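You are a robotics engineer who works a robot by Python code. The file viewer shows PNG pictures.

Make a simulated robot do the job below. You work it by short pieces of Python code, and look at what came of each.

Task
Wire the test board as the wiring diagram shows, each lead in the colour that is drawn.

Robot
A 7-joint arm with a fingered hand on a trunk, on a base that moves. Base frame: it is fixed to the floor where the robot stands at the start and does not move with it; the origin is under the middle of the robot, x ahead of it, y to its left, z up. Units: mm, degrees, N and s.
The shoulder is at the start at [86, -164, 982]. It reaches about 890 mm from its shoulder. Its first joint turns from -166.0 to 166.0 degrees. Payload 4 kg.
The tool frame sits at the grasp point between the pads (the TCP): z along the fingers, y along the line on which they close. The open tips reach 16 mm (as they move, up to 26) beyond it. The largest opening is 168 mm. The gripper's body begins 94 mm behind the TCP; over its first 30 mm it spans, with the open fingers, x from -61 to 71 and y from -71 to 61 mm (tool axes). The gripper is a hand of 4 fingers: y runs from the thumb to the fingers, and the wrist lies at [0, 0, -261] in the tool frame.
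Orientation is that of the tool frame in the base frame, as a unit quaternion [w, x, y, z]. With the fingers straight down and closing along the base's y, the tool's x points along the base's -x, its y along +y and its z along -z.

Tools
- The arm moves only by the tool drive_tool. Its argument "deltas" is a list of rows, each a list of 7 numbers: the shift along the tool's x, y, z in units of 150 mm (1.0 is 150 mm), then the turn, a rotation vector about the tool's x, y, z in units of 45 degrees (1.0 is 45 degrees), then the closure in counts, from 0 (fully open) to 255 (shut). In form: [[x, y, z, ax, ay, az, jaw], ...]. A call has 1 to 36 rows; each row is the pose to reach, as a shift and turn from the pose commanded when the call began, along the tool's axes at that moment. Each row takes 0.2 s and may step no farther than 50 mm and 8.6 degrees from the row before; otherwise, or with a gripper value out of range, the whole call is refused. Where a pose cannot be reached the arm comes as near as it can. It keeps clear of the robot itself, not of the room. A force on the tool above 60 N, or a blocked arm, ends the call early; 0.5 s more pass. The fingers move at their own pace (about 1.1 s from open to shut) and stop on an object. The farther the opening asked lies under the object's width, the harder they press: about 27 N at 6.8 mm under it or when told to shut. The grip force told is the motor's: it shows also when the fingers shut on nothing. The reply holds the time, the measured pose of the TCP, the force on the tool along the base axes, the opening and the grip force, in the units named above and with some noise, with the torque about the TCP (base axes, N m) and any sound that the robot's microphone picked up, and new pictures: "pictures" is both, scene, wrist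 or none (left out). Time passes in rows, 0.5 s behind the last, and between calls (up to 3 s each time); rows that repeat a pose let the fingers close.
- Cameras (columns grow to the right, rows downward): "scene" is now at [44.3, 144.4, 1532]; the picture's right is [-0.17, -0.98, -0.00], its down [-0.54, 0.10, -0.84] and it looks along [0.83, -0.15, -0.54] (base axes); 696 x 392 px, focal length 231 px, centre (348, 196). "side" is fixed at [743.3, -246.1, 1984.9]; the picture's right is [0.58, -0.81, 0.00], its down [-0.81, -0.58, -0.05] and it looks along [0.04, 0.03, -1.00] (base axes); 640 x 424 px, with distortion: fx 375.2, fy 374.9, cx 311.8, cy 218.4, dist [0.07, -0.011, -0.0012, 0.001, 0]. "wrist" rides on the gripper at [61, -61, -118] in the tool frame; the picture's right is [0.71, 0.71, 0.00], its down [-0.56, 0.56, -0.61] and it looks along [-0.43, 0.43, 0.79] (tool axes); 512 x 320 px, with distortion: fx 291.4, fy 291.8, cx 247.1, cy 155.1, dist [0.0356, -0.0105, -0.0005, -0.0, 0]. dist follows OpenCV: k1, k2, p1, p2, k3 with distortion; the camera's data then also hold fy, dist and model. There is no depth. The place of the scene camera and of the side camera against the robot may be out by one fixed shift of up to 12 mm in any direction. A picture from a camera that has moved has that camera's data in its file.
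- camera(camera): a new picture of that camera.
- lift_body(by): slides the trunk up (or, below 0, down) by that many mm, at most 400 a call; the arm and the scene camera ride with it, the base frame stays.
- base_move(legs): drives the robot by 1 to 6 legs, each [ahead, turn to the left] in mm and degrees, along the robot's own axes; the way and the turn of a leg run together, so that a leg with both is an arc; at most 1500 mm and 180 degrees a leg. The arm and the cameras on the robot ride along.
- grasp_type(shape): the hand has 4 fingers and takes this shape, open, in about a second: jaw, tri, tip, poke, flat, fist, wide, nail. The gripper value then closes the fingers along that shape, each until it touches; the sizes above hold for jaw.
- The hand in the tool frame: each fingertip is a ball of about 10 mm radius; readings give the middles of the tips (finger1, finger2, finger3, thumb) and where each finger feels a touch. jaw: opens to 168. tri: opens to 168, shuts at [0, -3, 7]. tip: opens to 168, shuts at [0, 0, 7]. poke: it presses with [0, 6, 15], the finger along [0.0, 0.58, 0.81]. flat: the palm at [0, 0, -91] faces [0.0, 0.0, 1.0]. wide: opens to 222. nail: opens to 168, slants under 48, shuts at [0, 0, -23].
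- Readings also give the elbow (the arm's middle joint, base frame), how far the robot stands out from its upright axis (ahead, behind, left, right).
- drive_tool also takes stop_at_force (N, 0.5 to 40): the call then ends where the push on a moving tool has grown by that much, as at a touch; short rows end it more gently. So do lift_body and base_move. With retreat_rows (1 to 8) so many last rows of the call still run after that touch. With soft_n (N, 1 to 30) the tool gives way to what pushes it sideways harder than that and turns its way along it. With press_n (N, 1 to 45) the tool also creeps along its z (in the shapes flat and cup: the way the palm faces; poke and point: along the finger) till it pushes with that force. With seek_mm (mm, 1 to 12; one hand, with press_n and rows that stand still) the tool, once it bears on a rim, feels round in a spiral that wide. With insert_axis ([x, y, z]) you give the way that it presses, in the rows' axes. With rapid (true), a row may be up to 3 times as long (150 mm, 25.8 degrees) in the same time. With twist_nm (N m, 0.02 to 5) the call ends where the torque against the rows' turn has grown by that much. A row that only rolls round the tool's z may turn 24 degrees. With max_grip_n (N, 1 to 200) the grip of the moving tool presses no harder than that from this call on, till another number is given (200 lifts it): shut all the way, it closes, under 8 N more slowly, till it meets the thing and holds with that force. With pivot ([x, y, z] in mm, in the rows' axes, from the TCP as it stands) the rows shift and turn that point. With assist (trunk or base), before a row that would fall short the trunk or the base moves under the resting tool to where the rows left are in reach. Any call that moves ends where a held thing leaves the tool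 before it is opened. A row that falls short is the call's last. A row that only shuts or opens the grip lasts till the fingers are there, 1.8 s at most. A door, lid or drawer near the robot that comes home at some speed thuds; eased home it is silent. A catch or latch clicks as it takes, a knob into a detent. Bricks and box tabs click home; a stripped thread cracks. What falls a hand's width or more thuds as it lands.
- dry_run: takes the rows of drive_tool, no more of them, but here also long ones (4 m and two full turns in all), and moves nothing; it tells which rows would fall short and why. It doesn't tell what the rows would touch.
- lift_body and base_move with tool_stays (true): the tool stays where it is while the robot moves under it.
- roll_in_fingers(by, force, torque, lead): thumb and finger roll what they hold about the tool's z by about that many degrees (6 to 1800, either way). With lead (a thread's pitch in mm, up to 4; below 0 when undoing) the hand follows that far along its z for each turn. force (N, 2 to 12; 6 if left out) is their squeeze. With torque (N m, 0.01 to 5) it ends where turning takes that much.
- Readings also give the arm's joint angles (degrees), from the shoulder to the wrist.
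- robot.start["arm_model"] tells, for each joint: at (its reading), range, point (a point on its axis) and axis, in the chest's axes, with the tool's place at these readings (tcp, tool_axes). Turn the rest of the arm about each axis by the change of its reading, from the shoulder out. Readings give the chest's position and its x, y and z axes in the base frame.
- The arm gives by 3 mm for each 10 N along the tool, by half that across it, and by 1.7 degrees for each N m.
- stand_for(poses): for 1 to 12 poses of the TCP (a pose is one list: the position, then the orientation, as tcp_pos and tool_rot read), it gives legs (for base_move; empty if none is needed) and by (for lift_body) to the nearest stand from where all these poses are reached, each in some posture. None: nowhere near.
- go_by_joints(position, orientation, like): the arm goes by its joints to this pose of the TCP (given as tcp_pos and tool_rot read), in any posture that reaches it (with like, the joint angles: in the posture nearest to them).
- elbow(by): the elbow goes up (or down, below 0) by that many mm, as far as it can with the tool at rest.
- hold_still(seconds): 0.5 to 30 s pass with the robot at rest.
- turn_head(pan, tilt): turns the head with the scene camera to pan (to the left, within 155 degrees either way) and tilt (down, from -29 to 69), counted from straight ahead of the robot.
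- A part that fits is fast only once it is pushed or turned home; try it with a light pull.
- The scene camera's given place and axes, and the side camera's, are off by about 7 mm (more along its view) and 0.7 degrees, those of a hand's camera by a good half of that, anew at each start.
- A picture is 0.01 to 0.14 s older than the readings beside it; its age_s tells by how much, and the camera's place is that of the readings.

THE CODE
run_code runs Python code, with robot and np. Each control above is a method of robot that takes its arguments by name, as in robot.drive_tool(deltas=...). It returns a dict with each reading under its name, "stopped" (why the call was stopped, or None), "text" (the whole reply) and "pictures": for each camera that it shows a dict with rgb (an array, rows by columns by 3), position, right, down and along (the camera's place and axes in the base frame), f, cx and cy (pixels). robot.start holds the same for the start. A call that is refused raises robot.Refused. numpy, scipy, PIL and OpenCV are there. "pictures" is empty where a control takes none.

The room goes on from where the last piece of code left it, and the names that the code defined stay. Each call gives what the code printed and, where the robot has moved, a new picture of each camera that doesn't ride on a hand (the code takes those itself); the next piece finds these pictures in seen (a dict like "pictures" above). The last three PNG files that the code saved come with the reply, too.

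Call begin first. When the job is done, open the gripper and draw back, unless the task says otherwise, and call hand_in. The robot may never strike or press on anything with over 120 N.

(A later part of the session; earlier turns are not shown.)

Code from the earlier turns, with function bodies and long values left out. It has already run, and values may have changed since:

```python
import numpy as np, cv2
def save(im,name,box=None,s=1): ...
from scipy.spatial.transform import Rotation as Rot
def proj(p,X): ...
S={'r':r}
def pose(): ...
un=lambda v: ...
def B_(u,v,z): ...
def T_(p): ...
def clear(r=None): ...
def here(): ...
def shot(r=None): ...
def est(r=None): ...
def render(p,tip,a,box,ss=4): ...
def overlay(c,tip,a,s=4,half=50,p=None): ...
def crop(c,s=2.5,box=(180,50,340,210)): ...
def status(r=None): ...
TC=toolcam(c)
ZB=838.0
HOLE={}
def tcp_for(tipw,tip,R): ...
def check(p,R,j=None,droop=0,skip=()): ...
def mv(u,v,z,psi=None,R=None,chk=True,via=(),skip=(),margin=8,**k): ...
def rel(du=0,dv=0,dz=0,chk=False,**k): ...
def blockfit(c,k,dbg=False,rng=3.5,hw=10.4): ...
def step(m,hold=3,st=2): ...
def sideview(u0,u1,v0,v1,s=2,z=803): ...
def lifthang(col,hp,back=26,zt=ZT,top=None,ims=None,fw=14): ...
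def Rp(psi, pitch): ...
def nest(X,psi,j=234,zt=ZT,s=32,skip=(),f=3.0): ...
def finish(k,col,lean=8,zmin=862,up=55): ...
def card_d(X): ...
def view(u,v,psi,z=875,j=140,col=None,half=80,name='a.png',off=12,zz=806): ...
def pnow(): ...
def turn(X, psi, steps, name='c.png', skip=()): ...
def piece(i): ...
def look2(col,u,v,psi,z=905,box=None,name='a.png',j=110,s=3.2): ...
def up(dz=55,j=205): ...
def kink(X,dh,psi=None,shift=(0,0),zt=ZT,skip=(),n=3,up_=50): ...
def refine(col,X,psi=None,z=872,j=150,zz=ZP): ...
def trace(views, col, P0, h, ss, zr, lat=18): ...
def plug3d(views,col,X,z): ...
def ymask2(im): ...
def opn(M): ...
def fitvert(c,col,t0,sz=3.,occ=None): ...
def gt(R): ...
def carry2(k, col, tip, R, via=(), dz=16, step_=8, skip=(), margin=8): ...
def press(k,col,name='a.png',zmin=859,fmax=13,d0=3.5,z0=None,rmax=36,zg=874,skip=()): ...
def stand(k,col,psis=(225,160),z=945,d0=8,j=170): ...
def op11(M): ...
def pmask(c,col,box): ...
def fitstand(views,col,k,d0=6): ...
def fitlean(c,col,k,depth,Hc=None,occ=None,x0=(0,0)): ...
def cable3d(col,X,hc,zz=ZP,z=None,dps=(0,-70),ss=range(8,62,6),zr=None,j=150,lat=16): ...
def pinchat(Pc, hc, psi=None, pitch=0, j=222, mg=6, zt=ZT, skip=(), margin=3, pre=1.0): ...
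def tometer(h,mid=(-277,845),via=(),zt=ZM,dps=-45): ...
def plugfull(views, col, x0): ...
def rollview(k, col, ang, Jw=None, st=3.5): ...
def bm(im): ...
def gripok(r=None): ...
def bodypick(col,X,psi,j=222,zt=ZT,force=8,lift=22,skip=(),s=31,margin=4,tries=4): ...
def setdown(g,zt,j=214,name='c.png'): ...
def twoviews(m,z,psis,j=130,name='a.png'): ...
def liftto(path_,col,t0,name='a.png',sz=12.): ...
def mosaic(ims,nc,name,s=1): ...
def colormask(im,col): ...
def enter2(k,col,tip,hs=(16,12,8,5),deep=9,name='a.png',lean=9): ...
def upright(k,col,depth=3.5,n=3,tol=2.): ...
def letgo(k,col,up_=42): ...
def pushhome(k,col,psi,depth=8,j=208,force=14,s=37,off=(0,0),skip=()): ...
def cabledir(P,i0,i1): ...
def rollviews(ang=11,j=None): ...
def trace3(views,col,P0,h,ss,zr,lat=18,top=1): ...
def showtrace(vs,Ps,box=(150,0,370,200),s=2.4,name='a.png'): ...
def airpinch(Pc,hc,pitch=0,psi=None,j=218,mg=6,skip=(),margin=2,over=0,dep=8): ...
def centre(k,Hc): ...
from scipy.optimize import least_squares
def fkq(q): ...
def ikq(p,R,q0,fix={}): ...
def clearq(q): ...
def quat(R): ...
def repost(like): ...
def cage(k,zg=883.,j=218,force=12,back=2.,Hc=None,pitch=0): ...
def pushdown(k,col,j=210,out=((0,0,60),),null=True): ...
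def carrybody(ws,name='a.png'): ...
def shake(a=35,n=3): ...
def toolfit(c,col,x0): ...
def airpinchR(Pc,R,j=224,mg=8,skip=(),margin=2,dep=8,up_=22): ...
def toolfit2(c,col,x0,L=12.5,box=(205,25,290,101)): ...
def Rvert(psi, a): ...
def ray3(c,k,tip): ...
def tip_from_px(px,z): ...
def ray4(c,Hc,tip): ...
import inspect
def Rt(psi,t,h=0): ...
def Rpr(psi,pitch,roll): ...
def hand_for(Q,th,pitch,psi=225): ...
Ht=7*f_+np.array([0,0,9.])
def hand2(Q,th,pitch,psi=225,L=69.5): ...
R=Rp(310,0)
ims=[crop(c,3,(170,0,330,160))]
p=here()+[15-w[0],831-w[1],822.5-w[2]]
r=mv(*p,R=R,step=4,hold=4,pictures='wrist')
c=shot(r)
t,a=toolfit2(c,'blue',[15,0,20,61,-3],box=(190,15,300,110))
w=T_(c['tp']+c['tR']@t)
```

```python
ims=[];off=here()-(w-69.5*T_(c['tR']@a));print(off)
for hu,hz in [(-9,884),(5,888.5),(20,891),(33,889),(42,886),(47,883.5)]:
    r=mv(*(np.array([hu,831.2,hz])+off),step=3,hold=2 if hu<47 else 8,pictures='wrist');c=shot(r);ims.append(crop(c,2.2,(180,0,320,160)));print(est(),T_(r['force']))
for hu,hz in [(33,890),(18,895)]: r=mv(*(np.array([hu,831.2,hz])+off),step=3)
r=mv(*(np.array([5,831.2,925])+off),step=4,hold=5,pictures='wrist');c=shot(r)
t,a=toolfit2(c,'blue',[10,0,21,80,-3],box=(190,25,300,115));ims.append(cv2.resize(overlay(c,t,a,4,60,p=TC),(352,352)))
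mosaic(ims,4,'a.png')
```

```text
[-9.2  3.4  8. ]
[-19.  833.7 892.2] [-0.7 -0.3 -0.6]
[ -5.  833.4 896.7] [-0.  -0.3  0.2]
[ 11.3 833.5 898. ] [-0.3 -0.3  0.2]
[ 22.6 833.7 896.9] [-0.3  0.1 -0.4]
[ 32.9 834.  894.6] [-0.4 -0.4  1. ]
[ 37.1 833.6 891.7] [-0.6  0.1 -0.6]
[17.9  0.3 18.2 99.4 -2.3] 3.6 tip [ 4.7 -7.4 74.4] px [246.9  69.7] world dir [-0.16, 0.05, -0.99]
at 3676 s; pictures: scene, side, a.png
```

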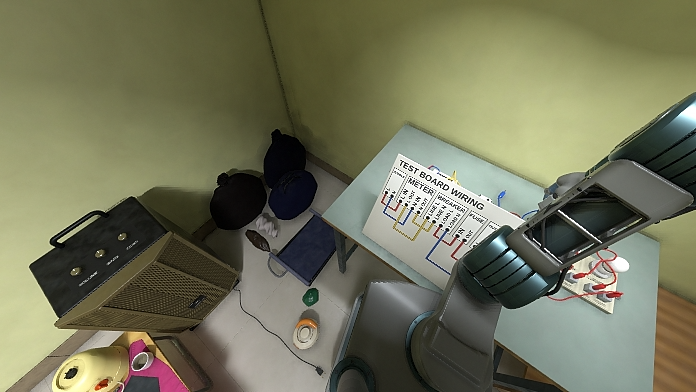

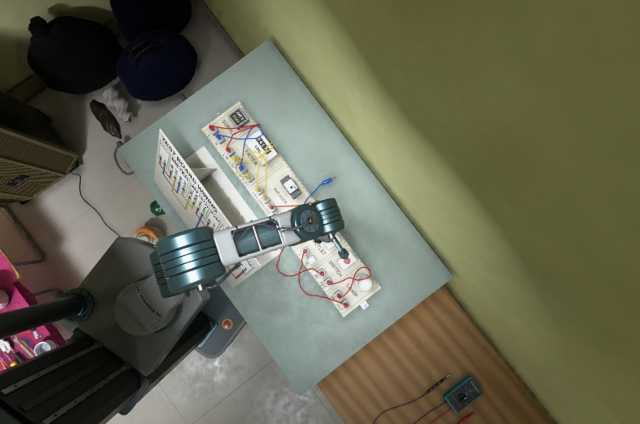

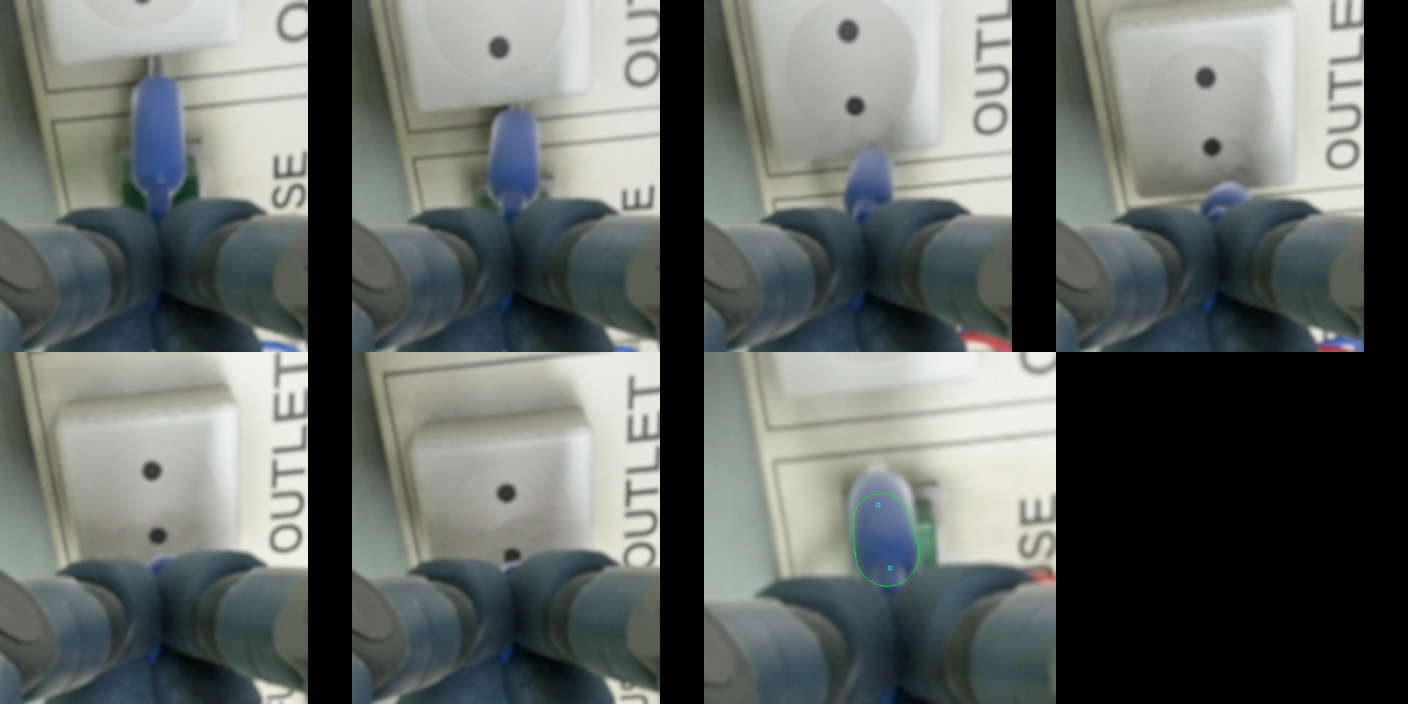

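```python
r=mv(-15,820,975,step=7)
r=mv(-118,750,975,R=Rp(305,0),step=7,hold=2,pictures='wrist');c0=shot(r);print(r['joint angles'],clear())
r=mv(-118,749,938,R=Rp(305,0),step=5,hold=5,pictures='wrist');c=shot(r);print(r['joint angles'],clear())
mosaic([crop(c0,6,(205,10,295,120)),crop(c,6,(205,10,295,120))],2,'a.png');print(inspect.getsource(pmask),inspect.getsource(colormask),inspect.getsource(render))
```

```text
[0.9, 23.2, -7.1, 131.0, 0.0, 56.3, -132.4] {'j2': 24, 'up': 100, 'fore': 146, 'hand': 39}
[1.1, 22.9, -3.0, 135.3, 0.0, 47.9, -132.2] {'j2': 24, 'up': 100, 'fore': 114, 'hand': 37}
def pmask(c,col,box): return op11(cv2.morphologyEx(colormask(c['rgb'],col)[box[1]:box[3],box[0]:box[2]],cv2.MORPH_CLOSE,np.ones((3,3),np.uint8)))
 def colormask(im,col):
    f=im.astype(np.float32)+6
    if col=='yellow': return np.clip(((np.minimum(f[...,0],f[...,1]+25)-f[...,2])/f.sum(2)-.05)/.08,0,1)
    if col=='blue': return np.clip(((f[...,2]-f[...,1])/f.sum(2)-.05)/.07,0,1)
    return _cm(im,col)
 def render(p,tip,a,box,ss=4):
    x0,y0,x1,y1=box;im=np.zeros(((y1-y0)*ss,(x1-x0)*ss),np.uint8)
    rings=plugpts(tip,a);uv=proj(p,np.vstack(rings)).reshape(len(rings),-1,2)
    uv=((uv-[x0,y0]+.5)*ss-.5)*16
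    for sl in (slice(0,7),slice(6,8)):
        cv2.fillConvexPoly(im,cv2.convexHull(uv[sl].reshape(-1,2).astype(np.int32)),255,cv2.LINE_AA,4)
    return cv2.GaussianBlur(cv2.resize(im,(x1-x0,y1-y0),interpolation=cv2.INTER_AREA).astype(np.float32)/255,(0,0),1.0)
at 3685 s; pictures: scene, side, a.png
```

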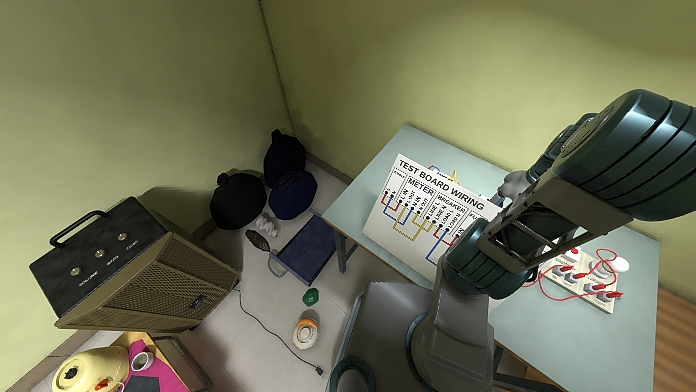

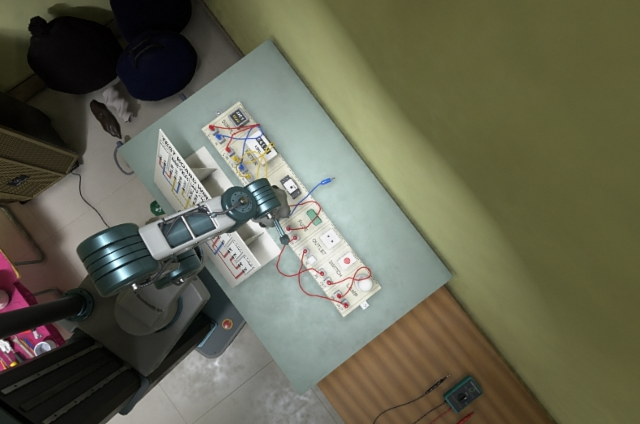

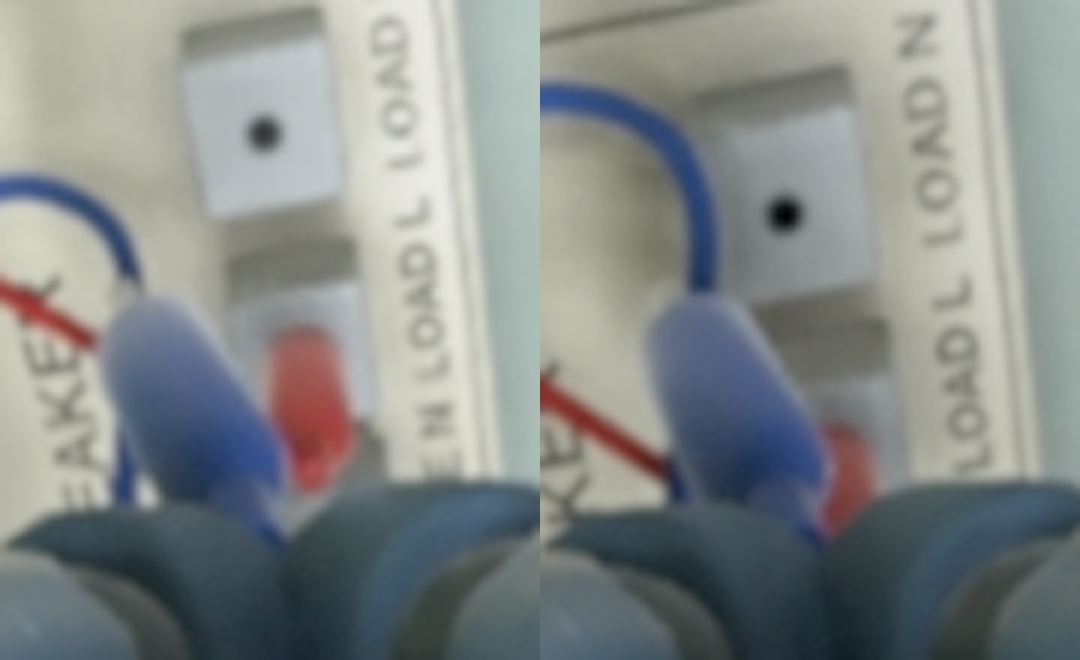

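```python
def tip_sphere(px,L=68.5):
    s=least_squares(lambda x:np.r_[proj(TC,x)[0]-px,np.linalg.norm(x-Ht)-L],[10.,-15.,75.]);return s.x,un(s.x-Ht)
t,a=tip_sphere(np.array([228.7,57.8]));print(t,T_(c['tR']@a),T_(c['tp']+c['tR']@t))
r=rel(dz=10,step=4)
r=mv(-115,753,945,R=Rp(280,-3),step=4,ang=3,hold=5,pictures='wrist',margin=5);c=shot(r);print(r['joint angles'],clear())
mosaic([crop(c,6,(205,10,295,120)),cv2.resize(c['rgb'],None,fx=2.06,fy=2.06)],2,'a.png')
```

```text
[  1.5 -21.9  75.3] [ 0.2  0.2 -1. ] [-98.8 757.7 863.6]
[-3.2, 26.1, -0.6, 130.8, 4.2, 51.3, -109.1] {'j2': 27, 'up': 103, 'fore': 128, 'hand': 46}
at 3689 s; pictures: scene, side
```

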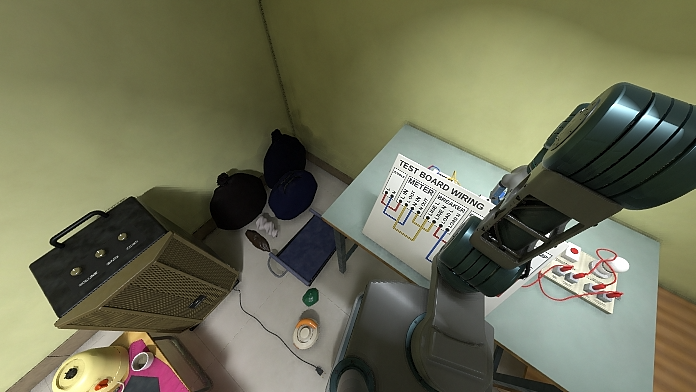

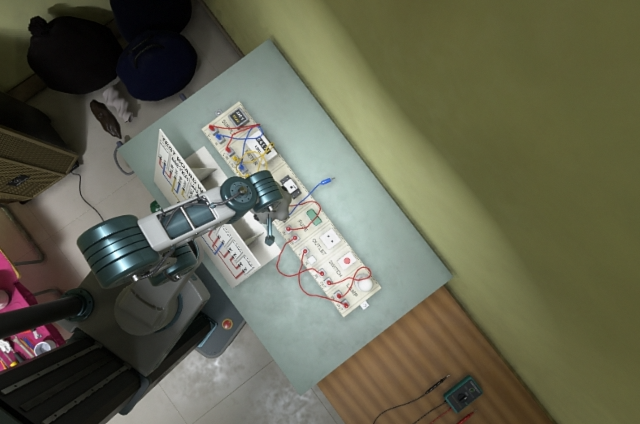

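```python
c=shot();save(crop(c,6,(205,10,295,120)),'b.png');save(c['rgb'],'c.png',s=2)
```

```text
at 3689 s; pictures: b.png, c.png
```

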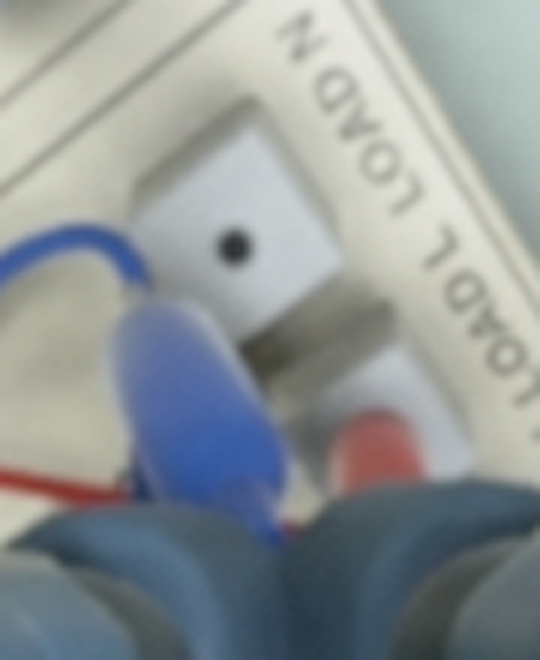

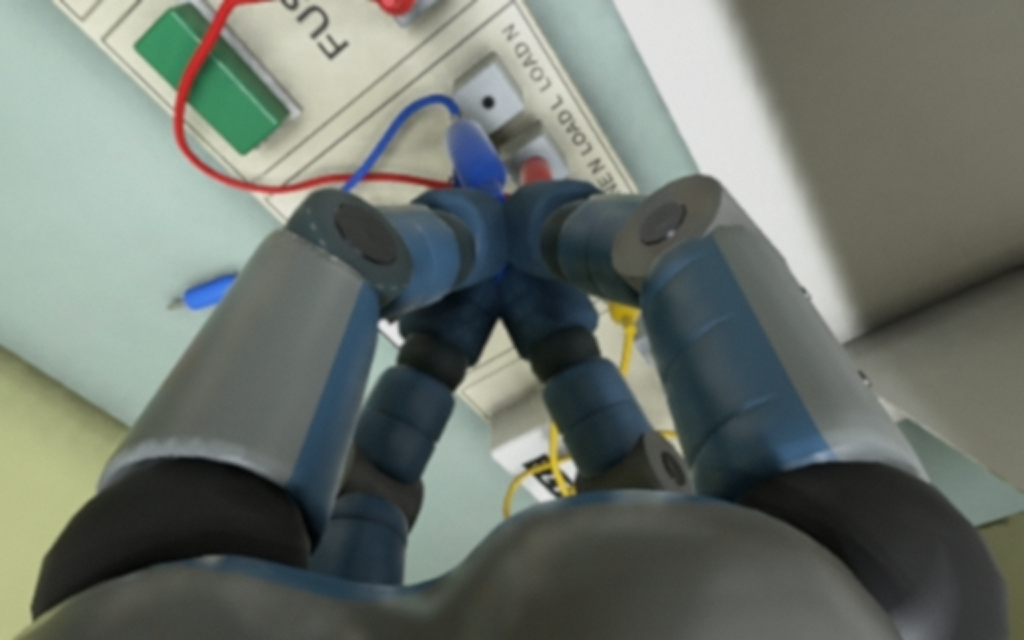

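```python
def unproj(c,px,z):
    s=least_squares(lambda x:proj(c,B_(x[0],x[1],z))[0]-px,here()[:2]);return s.x
def holepx(c,k,rad=5):
    uv=proj(c,B_(*HOLE[k]))[0];g=cv2.GaussianBlur(c['rgb'].astype(np.float32).mean(2),(0,0),1);x0,y0=np.round(uv).astype(int)
    w=g[y0-rad-2:y0+rad+3,x0-rad-2:x0+rad+3];m=np.clip(w.min()+.45*(np.median(w)-w.min())-w,0,None);Y,X_=np.mgrid[y0-rad-2:y0+rad+3,x0-rad-2:x0+rad+3]
    return np.array([(m*X_).sum(),(m*Y).sum()])/m.sum(),w.min()
hp,mn=holepx(c,10);print(hp,mn,unproj(c,hp,ZB),blockfit(c,10)[0])
t,a=tip_sphere(np.array([228.,58.3]));print(t,T_(c['tR']@a),T_(c['tp']+c['tR']@t))
R=Rvert(284,a);p=tcp_for(HOLE[10]+[5,0,20],t,R);print(p,check(B_(*p),R,255)[:2])
r=mv(*p,R=R,step=3,ang=3,hold=5,pictures='wrist',margin=5);c=shot(r);print(r['joint angles'],clear())
save(crop(c,8,(200,15,280,105)),'b.png');hp,mn=holepx(c,10);print(hp,mn,unproj(c,hp,ZB),blockfit(c,10)[0])
```

```text
[243.5  50.9] 46.036083 [-99.7 746.7] [-99.7 745.5]
[  0.9 -22.   75.2] [ 0.3  0.1 -1. ] [-89.9 752.6 872.2]
[-100.   750.8  936.1] [(42.7, 'f2tip', 'plug9'), (47.5, 'cam', 'card')]
[8.1, 30.4, 6.9, 126.4, -17.8, 57.1, -111.4] {'j2': 20, 'up': 96, 'fore': 127, 'hand': 54}
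[223.2  51. ] 39.085606 [-100.7  746. ] [-100.1  746.2]
at 3691 s; pictures: scene, side, b.png
```

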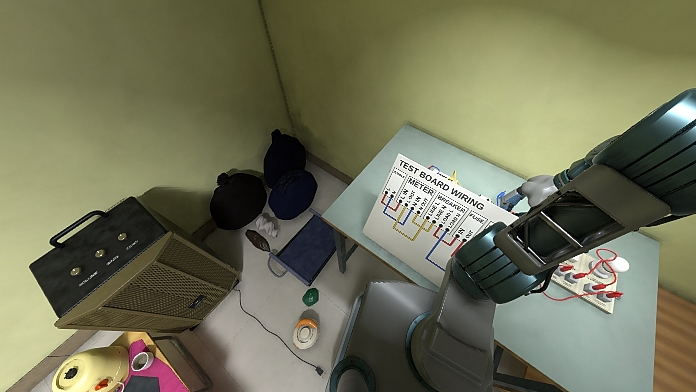

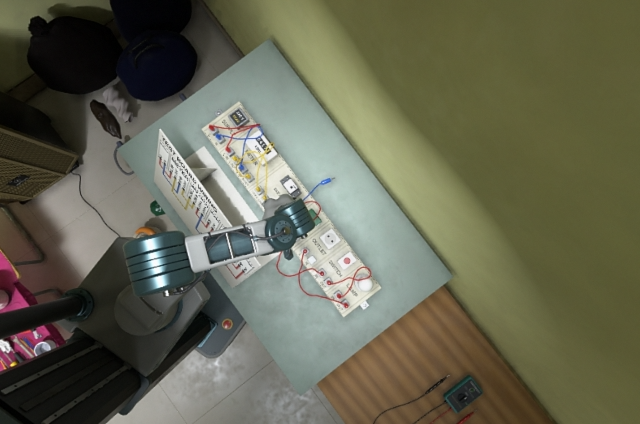

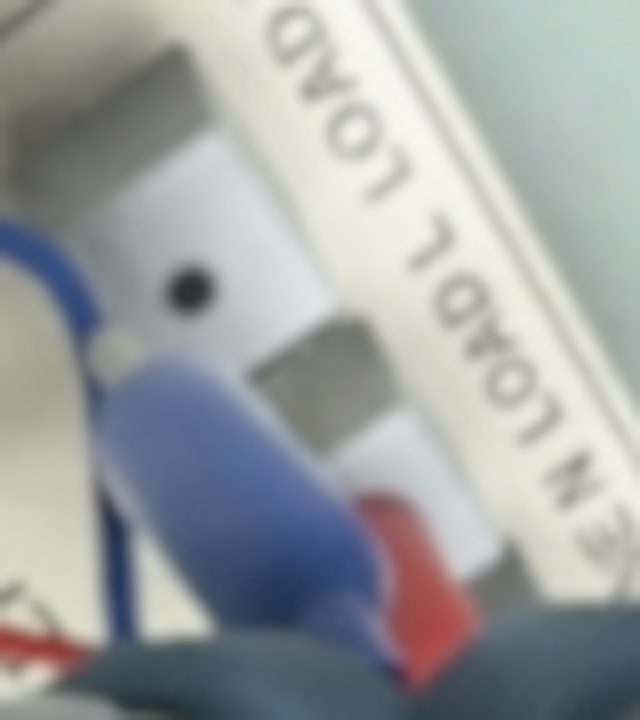

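```python
def pinray(c,px,Hc,L=68.5):
    t,a=tip_sphere(np.array(px,float),L);w=T_(c['tp']+c['tR']@t);d=un(w-T_(c['tp']+c['tR']@TC['position']));d=d/-d[2];P_=w+d*(w[2]-ZB);e=Hc-P_[:2]
    print('dir',np.round(T_(c['tR']@a),2).tolist(),'tip',w,'h %.1f'%(w[2]-ZB),'err',e.round(1),'ray',d.round(2).tolist());return e,d,w[2]-ZB,t,a
BX=(195,35,255,85)
def zoom(c,pts=(),s=10):
    im=crop(c,s,BX)
    for x in range(BX[0]+5-BX[0]%5,BX[2],5):
        cv2.putText(im,str(x),(int((x-BX[0]+.5)*s)-12,12),0,.4,(255,255,0),1)
        for y in range(BX[1]+5-BX[1]%5,BX[3],5): cv2.circle(im,(int((x-BX[0]+.5)*s),int((y-BX[1]+.5)*s)),1,(255,255,0),-1)
    for y in range(BX[1]+5-BX[1]%5,BX[3],5): cv2.putText(im,str(y),(0,int((y-BX[1]+.5)*s)+4),0,.4,(255,255,0),1)
    for q_,cl in pts: cv2.drawMarker(im,tuple(map(int,(np.array(q_)-BX[:2]+.5)*s)),cl,cv2.MARKER_CROSS,9,1)
    return im
Hc=np.array([-100.6,746.1]);e,d,hh,t,a=pinray(c,(214.1,58.6),Hc);im0=zoom(c,[((214.1,58.6),(0,255,255))])
c=step(np.r_[e*.9,0]+d*(hh-14),4,2.5)
mosaic([im0,zoom(c,[(proj(c,B_(*Hc,ZB))[0],(255,0,0))])],2,'a.png')
```

```text
dir [0.09, 0.11, -0.99] tip [-89.9 751.  860.9] h 22.9 err [ 1.  -8.8] ray [-0.51, 0.17, -1.0]
at 3693 s; pictures: scene, side, a.png
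```

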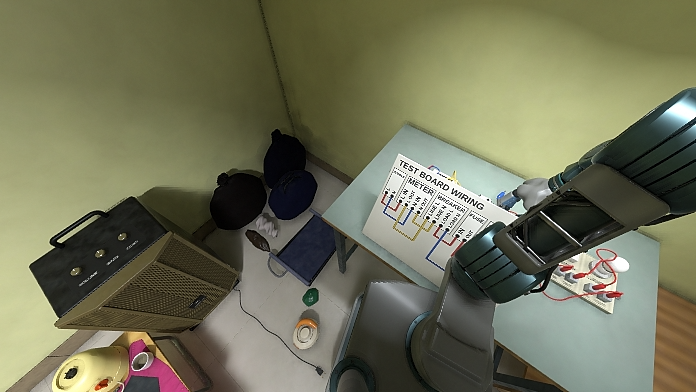

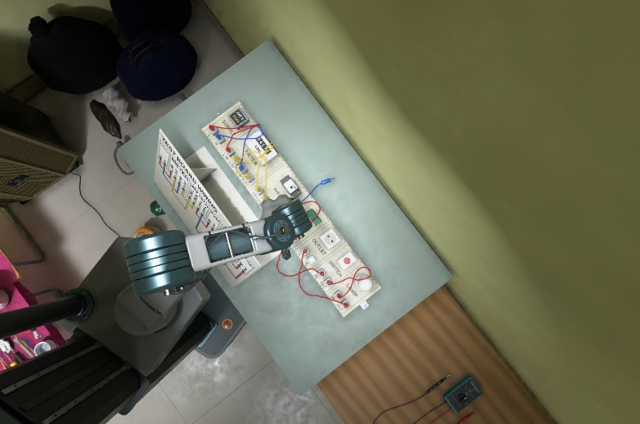

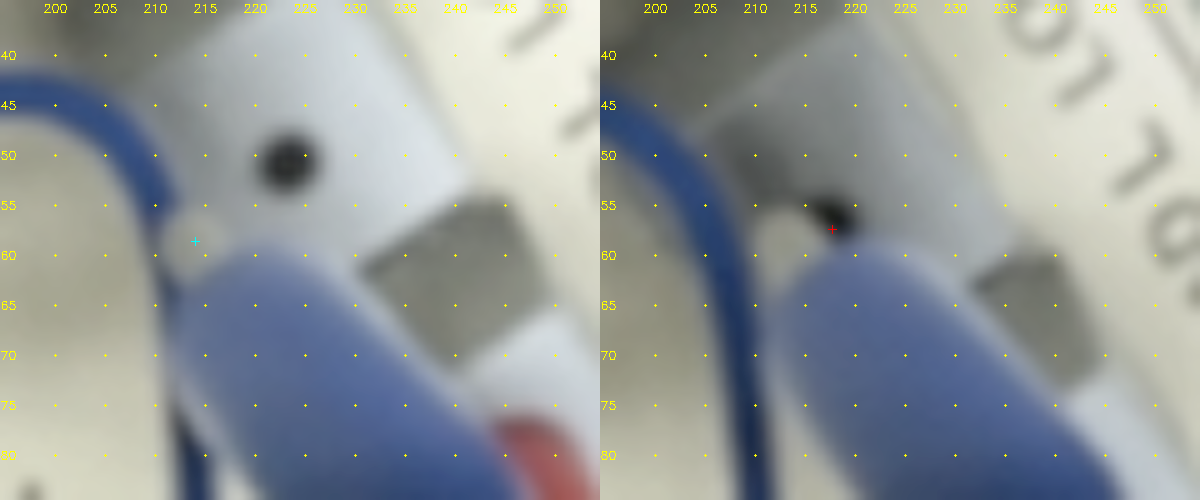

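```python
Hc=unproj(c,np.array([217.4,56.9]),ZB);print(Hc,blockfit(c,10)[0]);ims=[]
e,d,hh,t,a=pinray(c,(213.2,58.4),Hc)
c=step(np.r_[e,0]+d*(hh-8),4,2.);ims.append(zoom(c,[(proj(c,B_(*Hc,ZB))[0],(255,0,0))]));e,d,hh,t,a=pinray(c,(213.,58.4),Hc);print(blockfit(c,10)[0])
mosaic(ims,1,'a.png')
```

```text
[-100.1  746.1] [-100.2  746.3]
dir [0.09, 0.11, -0.99] tip [-92.4 746.9 851.5] h 13.5 err [-0.9 -3.1] ray [-0.51, 0.17, -1.0]
dir [0.09, 0.11, -0.99] tip [-97.5 742.7 846.5] h 8.5 err [1.7 1.9] ray [-0.51, 0.17, -1.0]
[-99.7 746.3]
at 3695 s; pictures: scene, side, a.png
```

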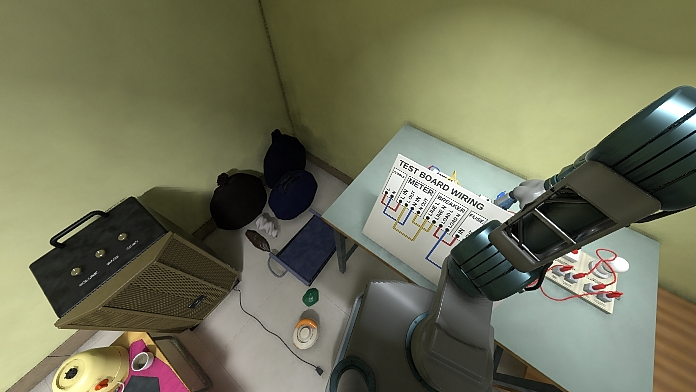

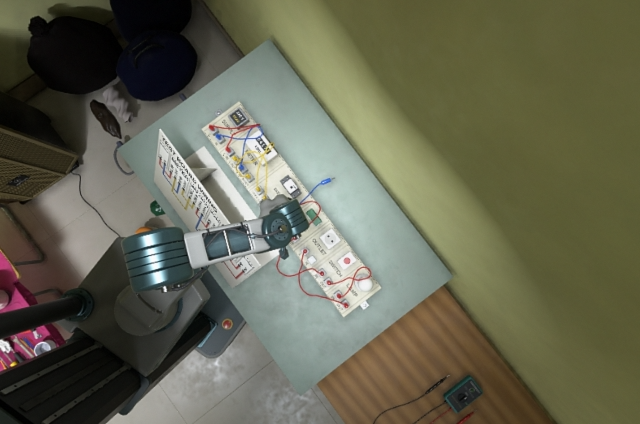

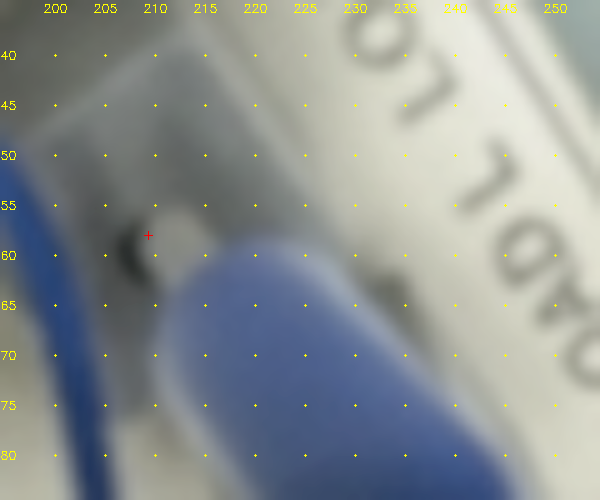

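```python
Hc=unproj(c,np.array([209.3,59.4]),ZB);print(Hc)
e,d,hh,t,a=pinray(c,(211.7,58.6),Hc);print(here(),est())
c=step(np.r_[e*.8,0]+d*(hh-4.5),4,1.5);e,d,hh,t,a=pinray(c,(211.4,58.6),Hc);print(blockfit(c,10)[0],here(),est())
save(zoom(c,[(proj(c,B_(*Hc,ZB))[0],(255,0,0))]),'a.png')
```

```text
[-100.9  746.7]
dir [0.1, 0.13, -0.99] tip [-97.1 743.5 846.7] h 8.7 err [0.5 1.7] ray [-0.5, 0.18, -1.0]
[-107.4  742.2  921.8] [-108.1  739.5  923.9]
dir [0.1, 0.13, -0.99] tip [-97.4 745.7 841.7] h 3.7 err [-1.7  0.3] ray [-0.5, 0.18, -1.0]
[-99.5 745.7] [-109.1  744.3  917.6] [-108.2  741.5  918.6]
at 3696 s; pictures: scene, side, a.png
```

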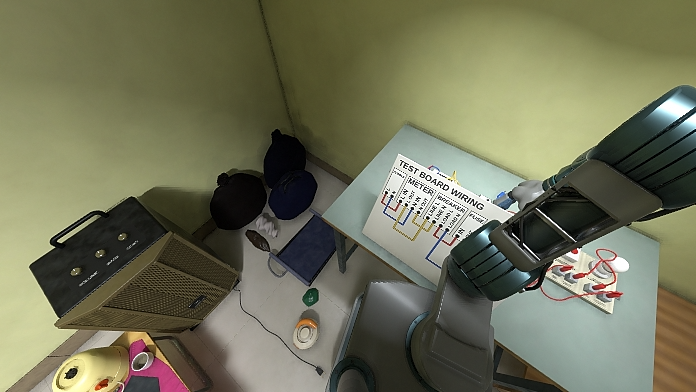

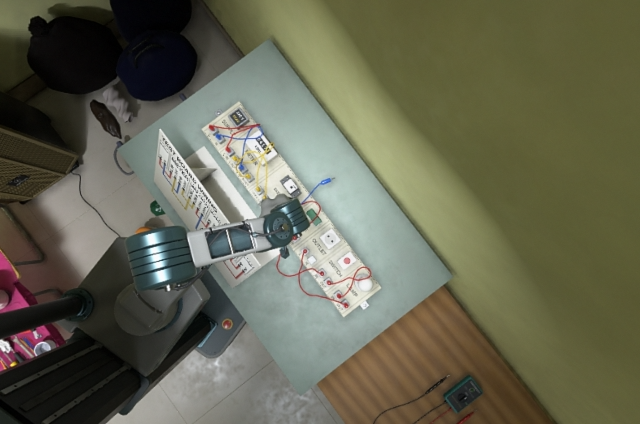

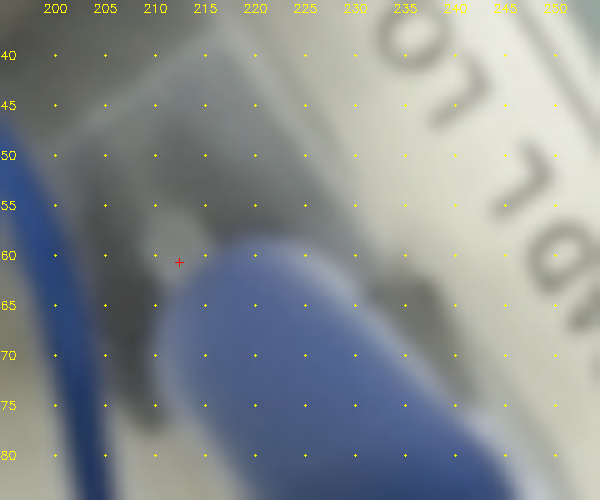

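```python
ims=[]
c=step(np.r_[-.5,0,0]+d*4.5,3,1.5);ims.append(zoom(c));print(est(),T_(S['r']['mean force']))
c=step([0.2,.4,-4],3,1.5);ims.append(zoom(c));print(est(),T_(S['r']['mean force']))
c=step([0.2,.4,-3],3,1.5);ims.append(zoom(c));print(est(),T_(S['r']['mean force']))
mosaic(ims,3,'a.png',.9);print(blockfit(c,10)[0],proj(c,B_(*Hc,ZB)))
```

```text
[-112.1  742.9  914.6] [-0.3  0.3 -0.1]
[-110.7  744.1  909.8] [0.1 0.2 0.1]
[-110.9  744.7  907.9] [ 0.1  0.  -0.1]
[-99.6 746.7] [[216.7  63.2]]
at 3700 s; pictures: scene, side, a.png
```

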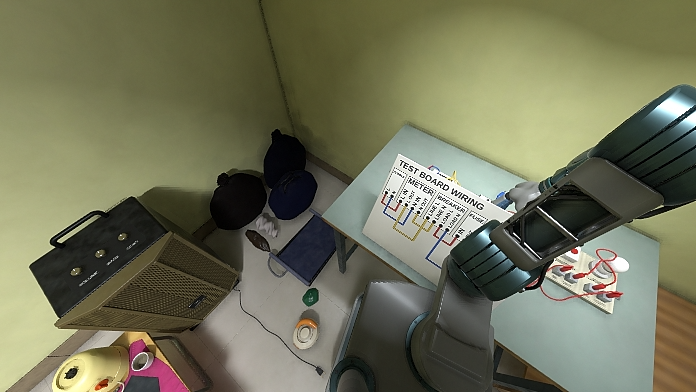

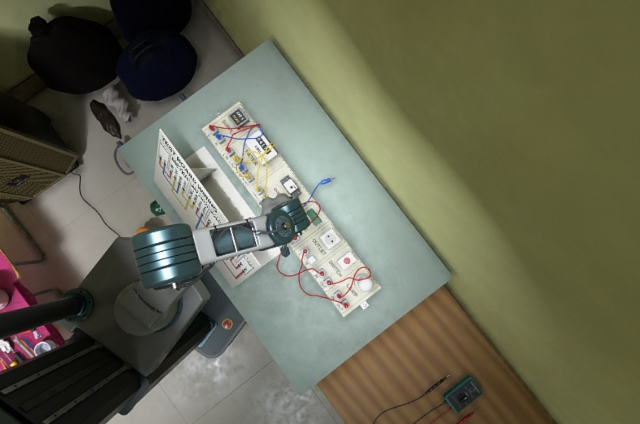

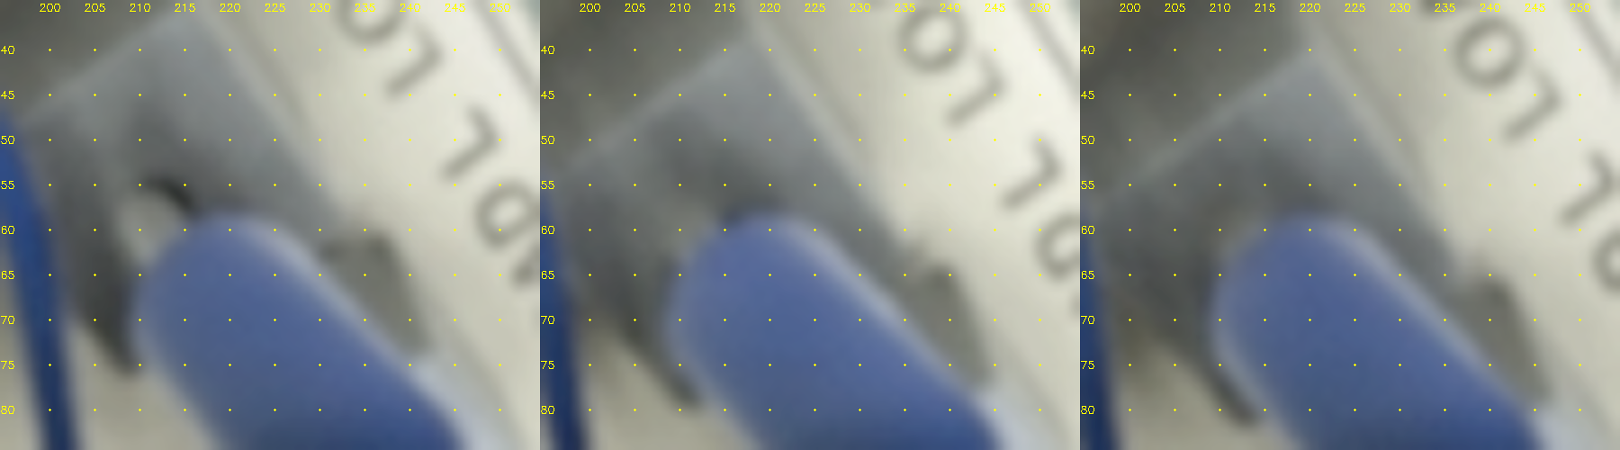

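```python
Hc=np.array([-100.4,746.4])
def hinge(): return T_(B_(*est())+pose()[1]@Ht)
print(hinge());ims=[]
h_=hinge();c=step([Hc[0]-h_[0],Hc[1]-h_[1],-.5],3,1.5);print(hinge(),T_(S['r']['mean force']));ims.append(zoom(c,[(proj(c,B_(*Hc,ZB))[0],(255,0,0))]))
c=step([0,0,-3],3,1.5);print(hinge(),T_(S['r']['mean force']));ims.append(zoom(c,[(proj(c,B_(*Hc,ZB))[0],(255,0,0))]))
mosaic(ims,2,'a.png');save(c['rgb'],'b.png',s=2)
```

```text
[-107.1  740.   898.3]
[-100.4  746.   897.5] [-0.1 -0.3  0.8]
[-99.7 746.  894.7] [-0.  -0.3  2.3]
at 3704 s; pictures: scene, side, a.png, b.png
```

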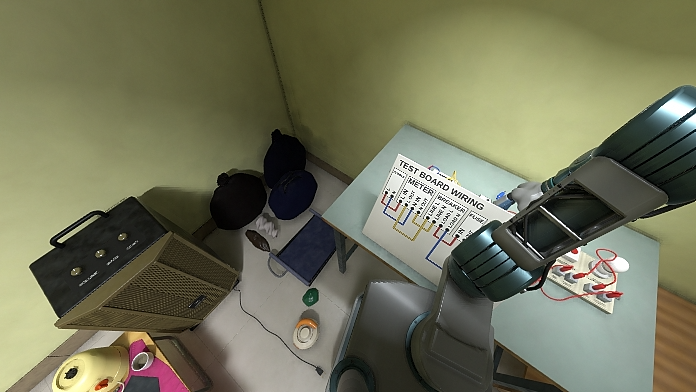

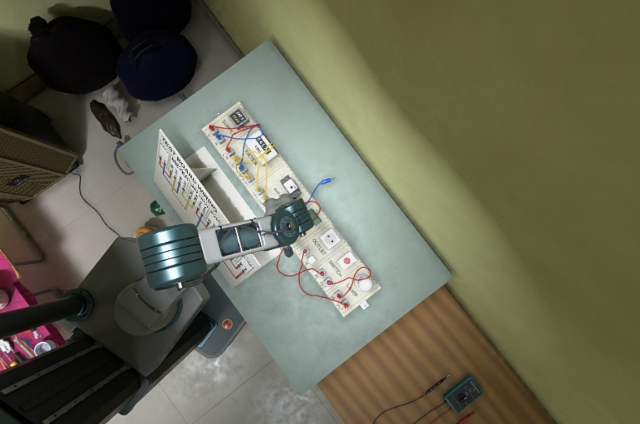

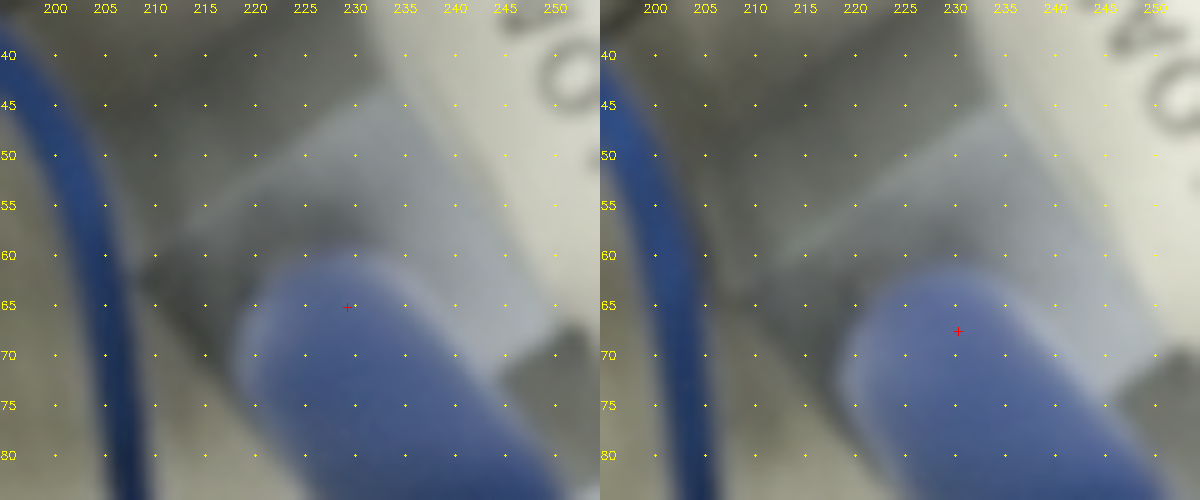

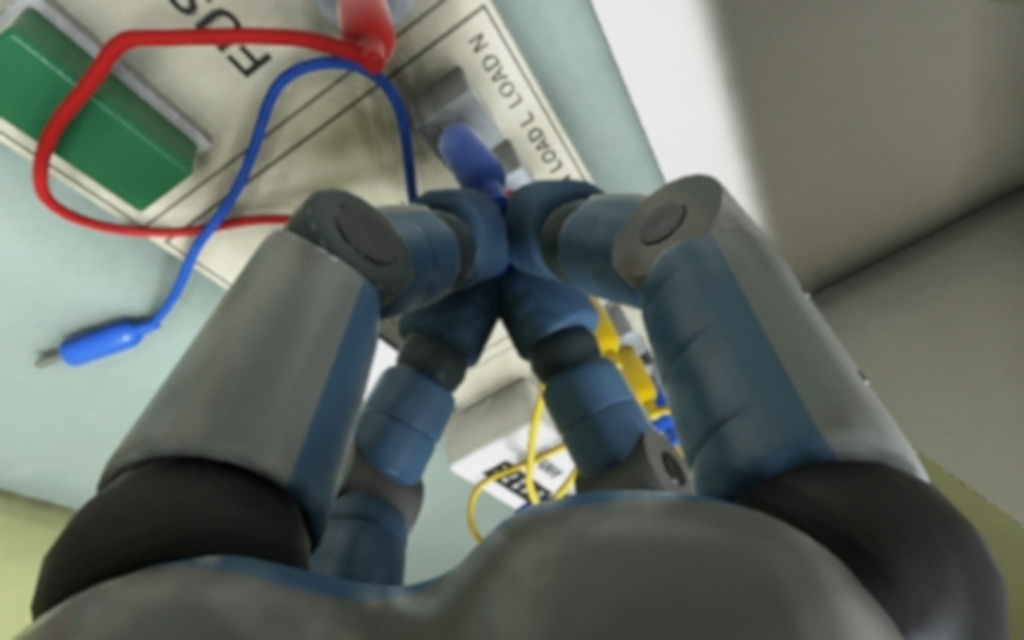

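```python
R0=S['cR'].copy();R1=Rp(306,0);h0=T_(B_(*here())+R0@Ht);ims=[]
for f in (.5,1):
    Rm=R0@Rot.from_rotvec(Rot.from_matrix(R0.T@R1).as_rotvec()*f).as_matrix()
    r=mv(*T_(B_(*(h0+[0,0,.8]))-Rm@Ht),R=Rm,step=2,ang=2,hold=3,pictures='wrist',margin=2);c=shot(r);ims.append(crop(c,3,(170,10,330,170)));print(hinge(),T_(r['mean force']),r['joint angles'],clear())
mosaic(ims,2,'a.png');print(blockfit(c,10))
```

```text
[-101.1  745.9  894.6] [-0.3  0.  -0.1] [3.3, 28.4, 7.8, 132.0, -6.9, 45.8, -125.4] {'j2': 23, 'up': 99, 'fore': 101, 'hand': 51}
[-100.1  745.6  895.8] [ 0.2 -0.1  0.2] [1.2, 24.8, 3.0, 137.2, 0.1, 40.3, -135.3] {'j2': 24, 'up': 100, 'fore': 90, 'hand': 37}
(array([-99.8, 746.3]), np.float64(0.10861312551336652))
at 3708 s; pictures: scene, side, a.png
```

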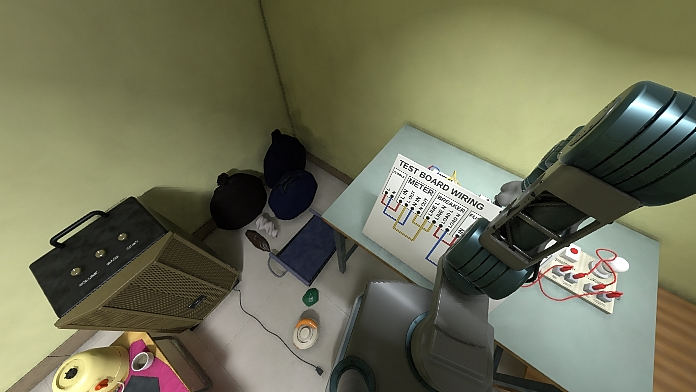

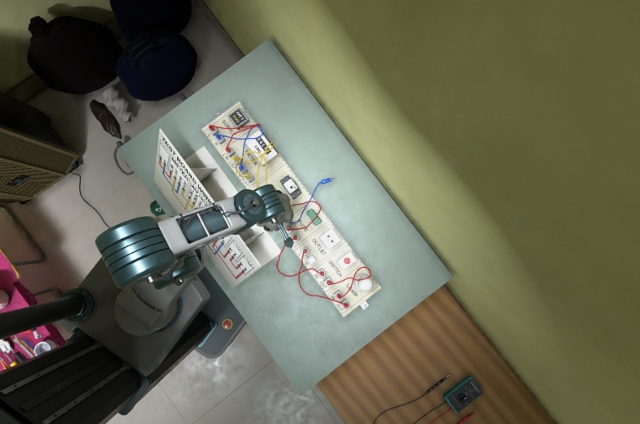

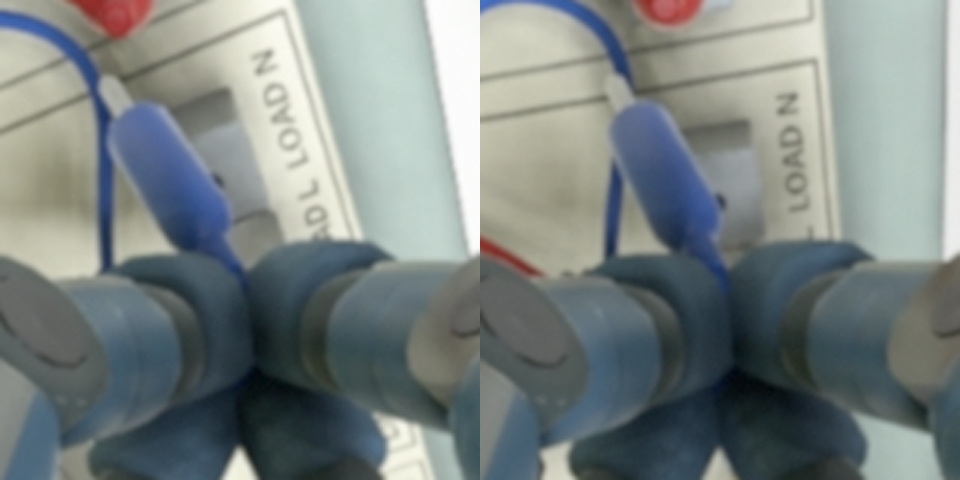

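```python
c=step([0,0,32],5,3);save(crop(c,6,(190,10,290,120)),'b.png')
t,a=toolfit2(c,'blue',[13,-2,20,70,-12],box=(190,20,300,112));save(overlay(c,t,a,4,60,p=TC),'a.png');status()
```

```text
[ 14.4  -1.4  20.6  75.9 -16.3] 4.0 tip [  7.3 -31.9  73.7] px [223.3  41.6] world dir [0.27, 0.23, -0.93]
at [-107.   747.5  935.1] gap 0.3 grip 8.1 F [0.  0.2 0. ] tips [[12, 0, 8], [0, 10, 8], [-13, 0, 8], [0, -9, 8]] touch None
at 3711 s; pictures: scene, side, b.png, a.png
```

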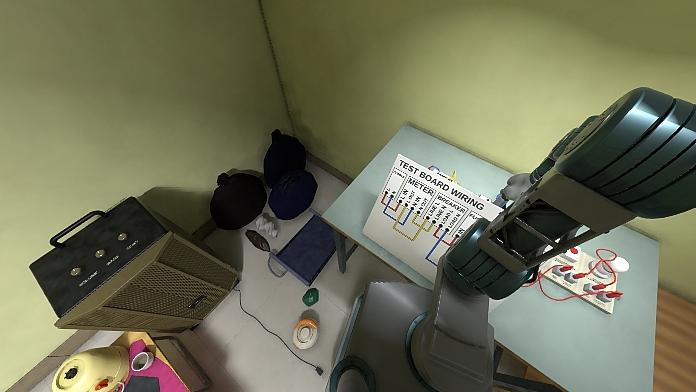

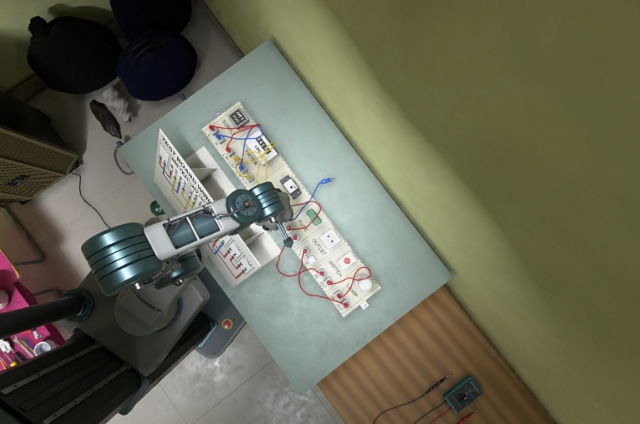

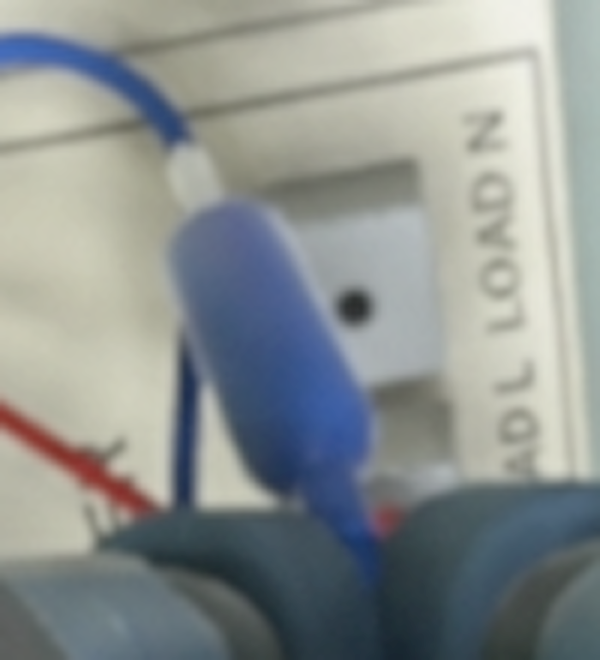

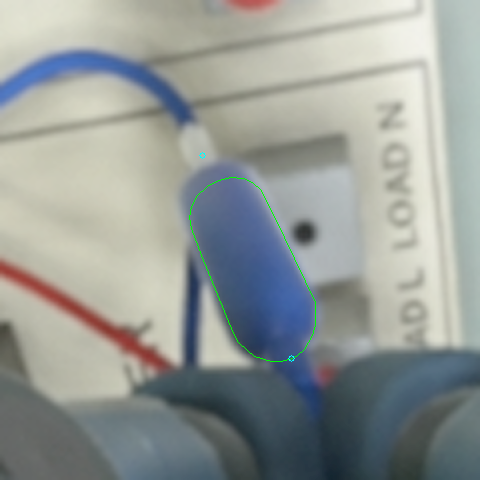

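```python
e,d,hh,t,a=pinray(c,(221.3,37.8),Hc)
R=Rvert(298,a);p=tcp_for(HOLE[10]+[10,-3,22],t,R);print(p,check(B_(*p),R,255)[:2],check(B_(*(p-[10,0,28])),R,218)[:3])
r=mv(*p,R=R,step=3,ang=3,hold=5,pictures='wrist',margin=5);c=shot(r);print(r['joint angles'],clear())
BX=(180,15,250,75);save(zoom(c,[(proj(c,B_(*Hc,ZB))[0],(255,0,0))]),'a.png')
```

```text
dir [0.39, 0.2, -0.9] tip [-73.4 760.7 865. ] h 27.0 err [-19.5 -17.5] ray [-0.28, 0.12, -1.0]
[-93.6 746.7 939. ] [(46.7, 'thumbtip', 'plug11'), (49.2, 'f3tip', 'plug9')] [(22.2, 'f3tip', 'plug9'), (22.8, 'thumb', 'plug11'), (41.1, 'thumb', 'plug12')]
[15.1, 32.6, 13.6, 123.0, -33.6, 60.0, -121.8] {'j2': 19, 'up': 95, 'fore': 121, 'hand': 56}
at 3714 s; pictures: scene, side, a.png
```

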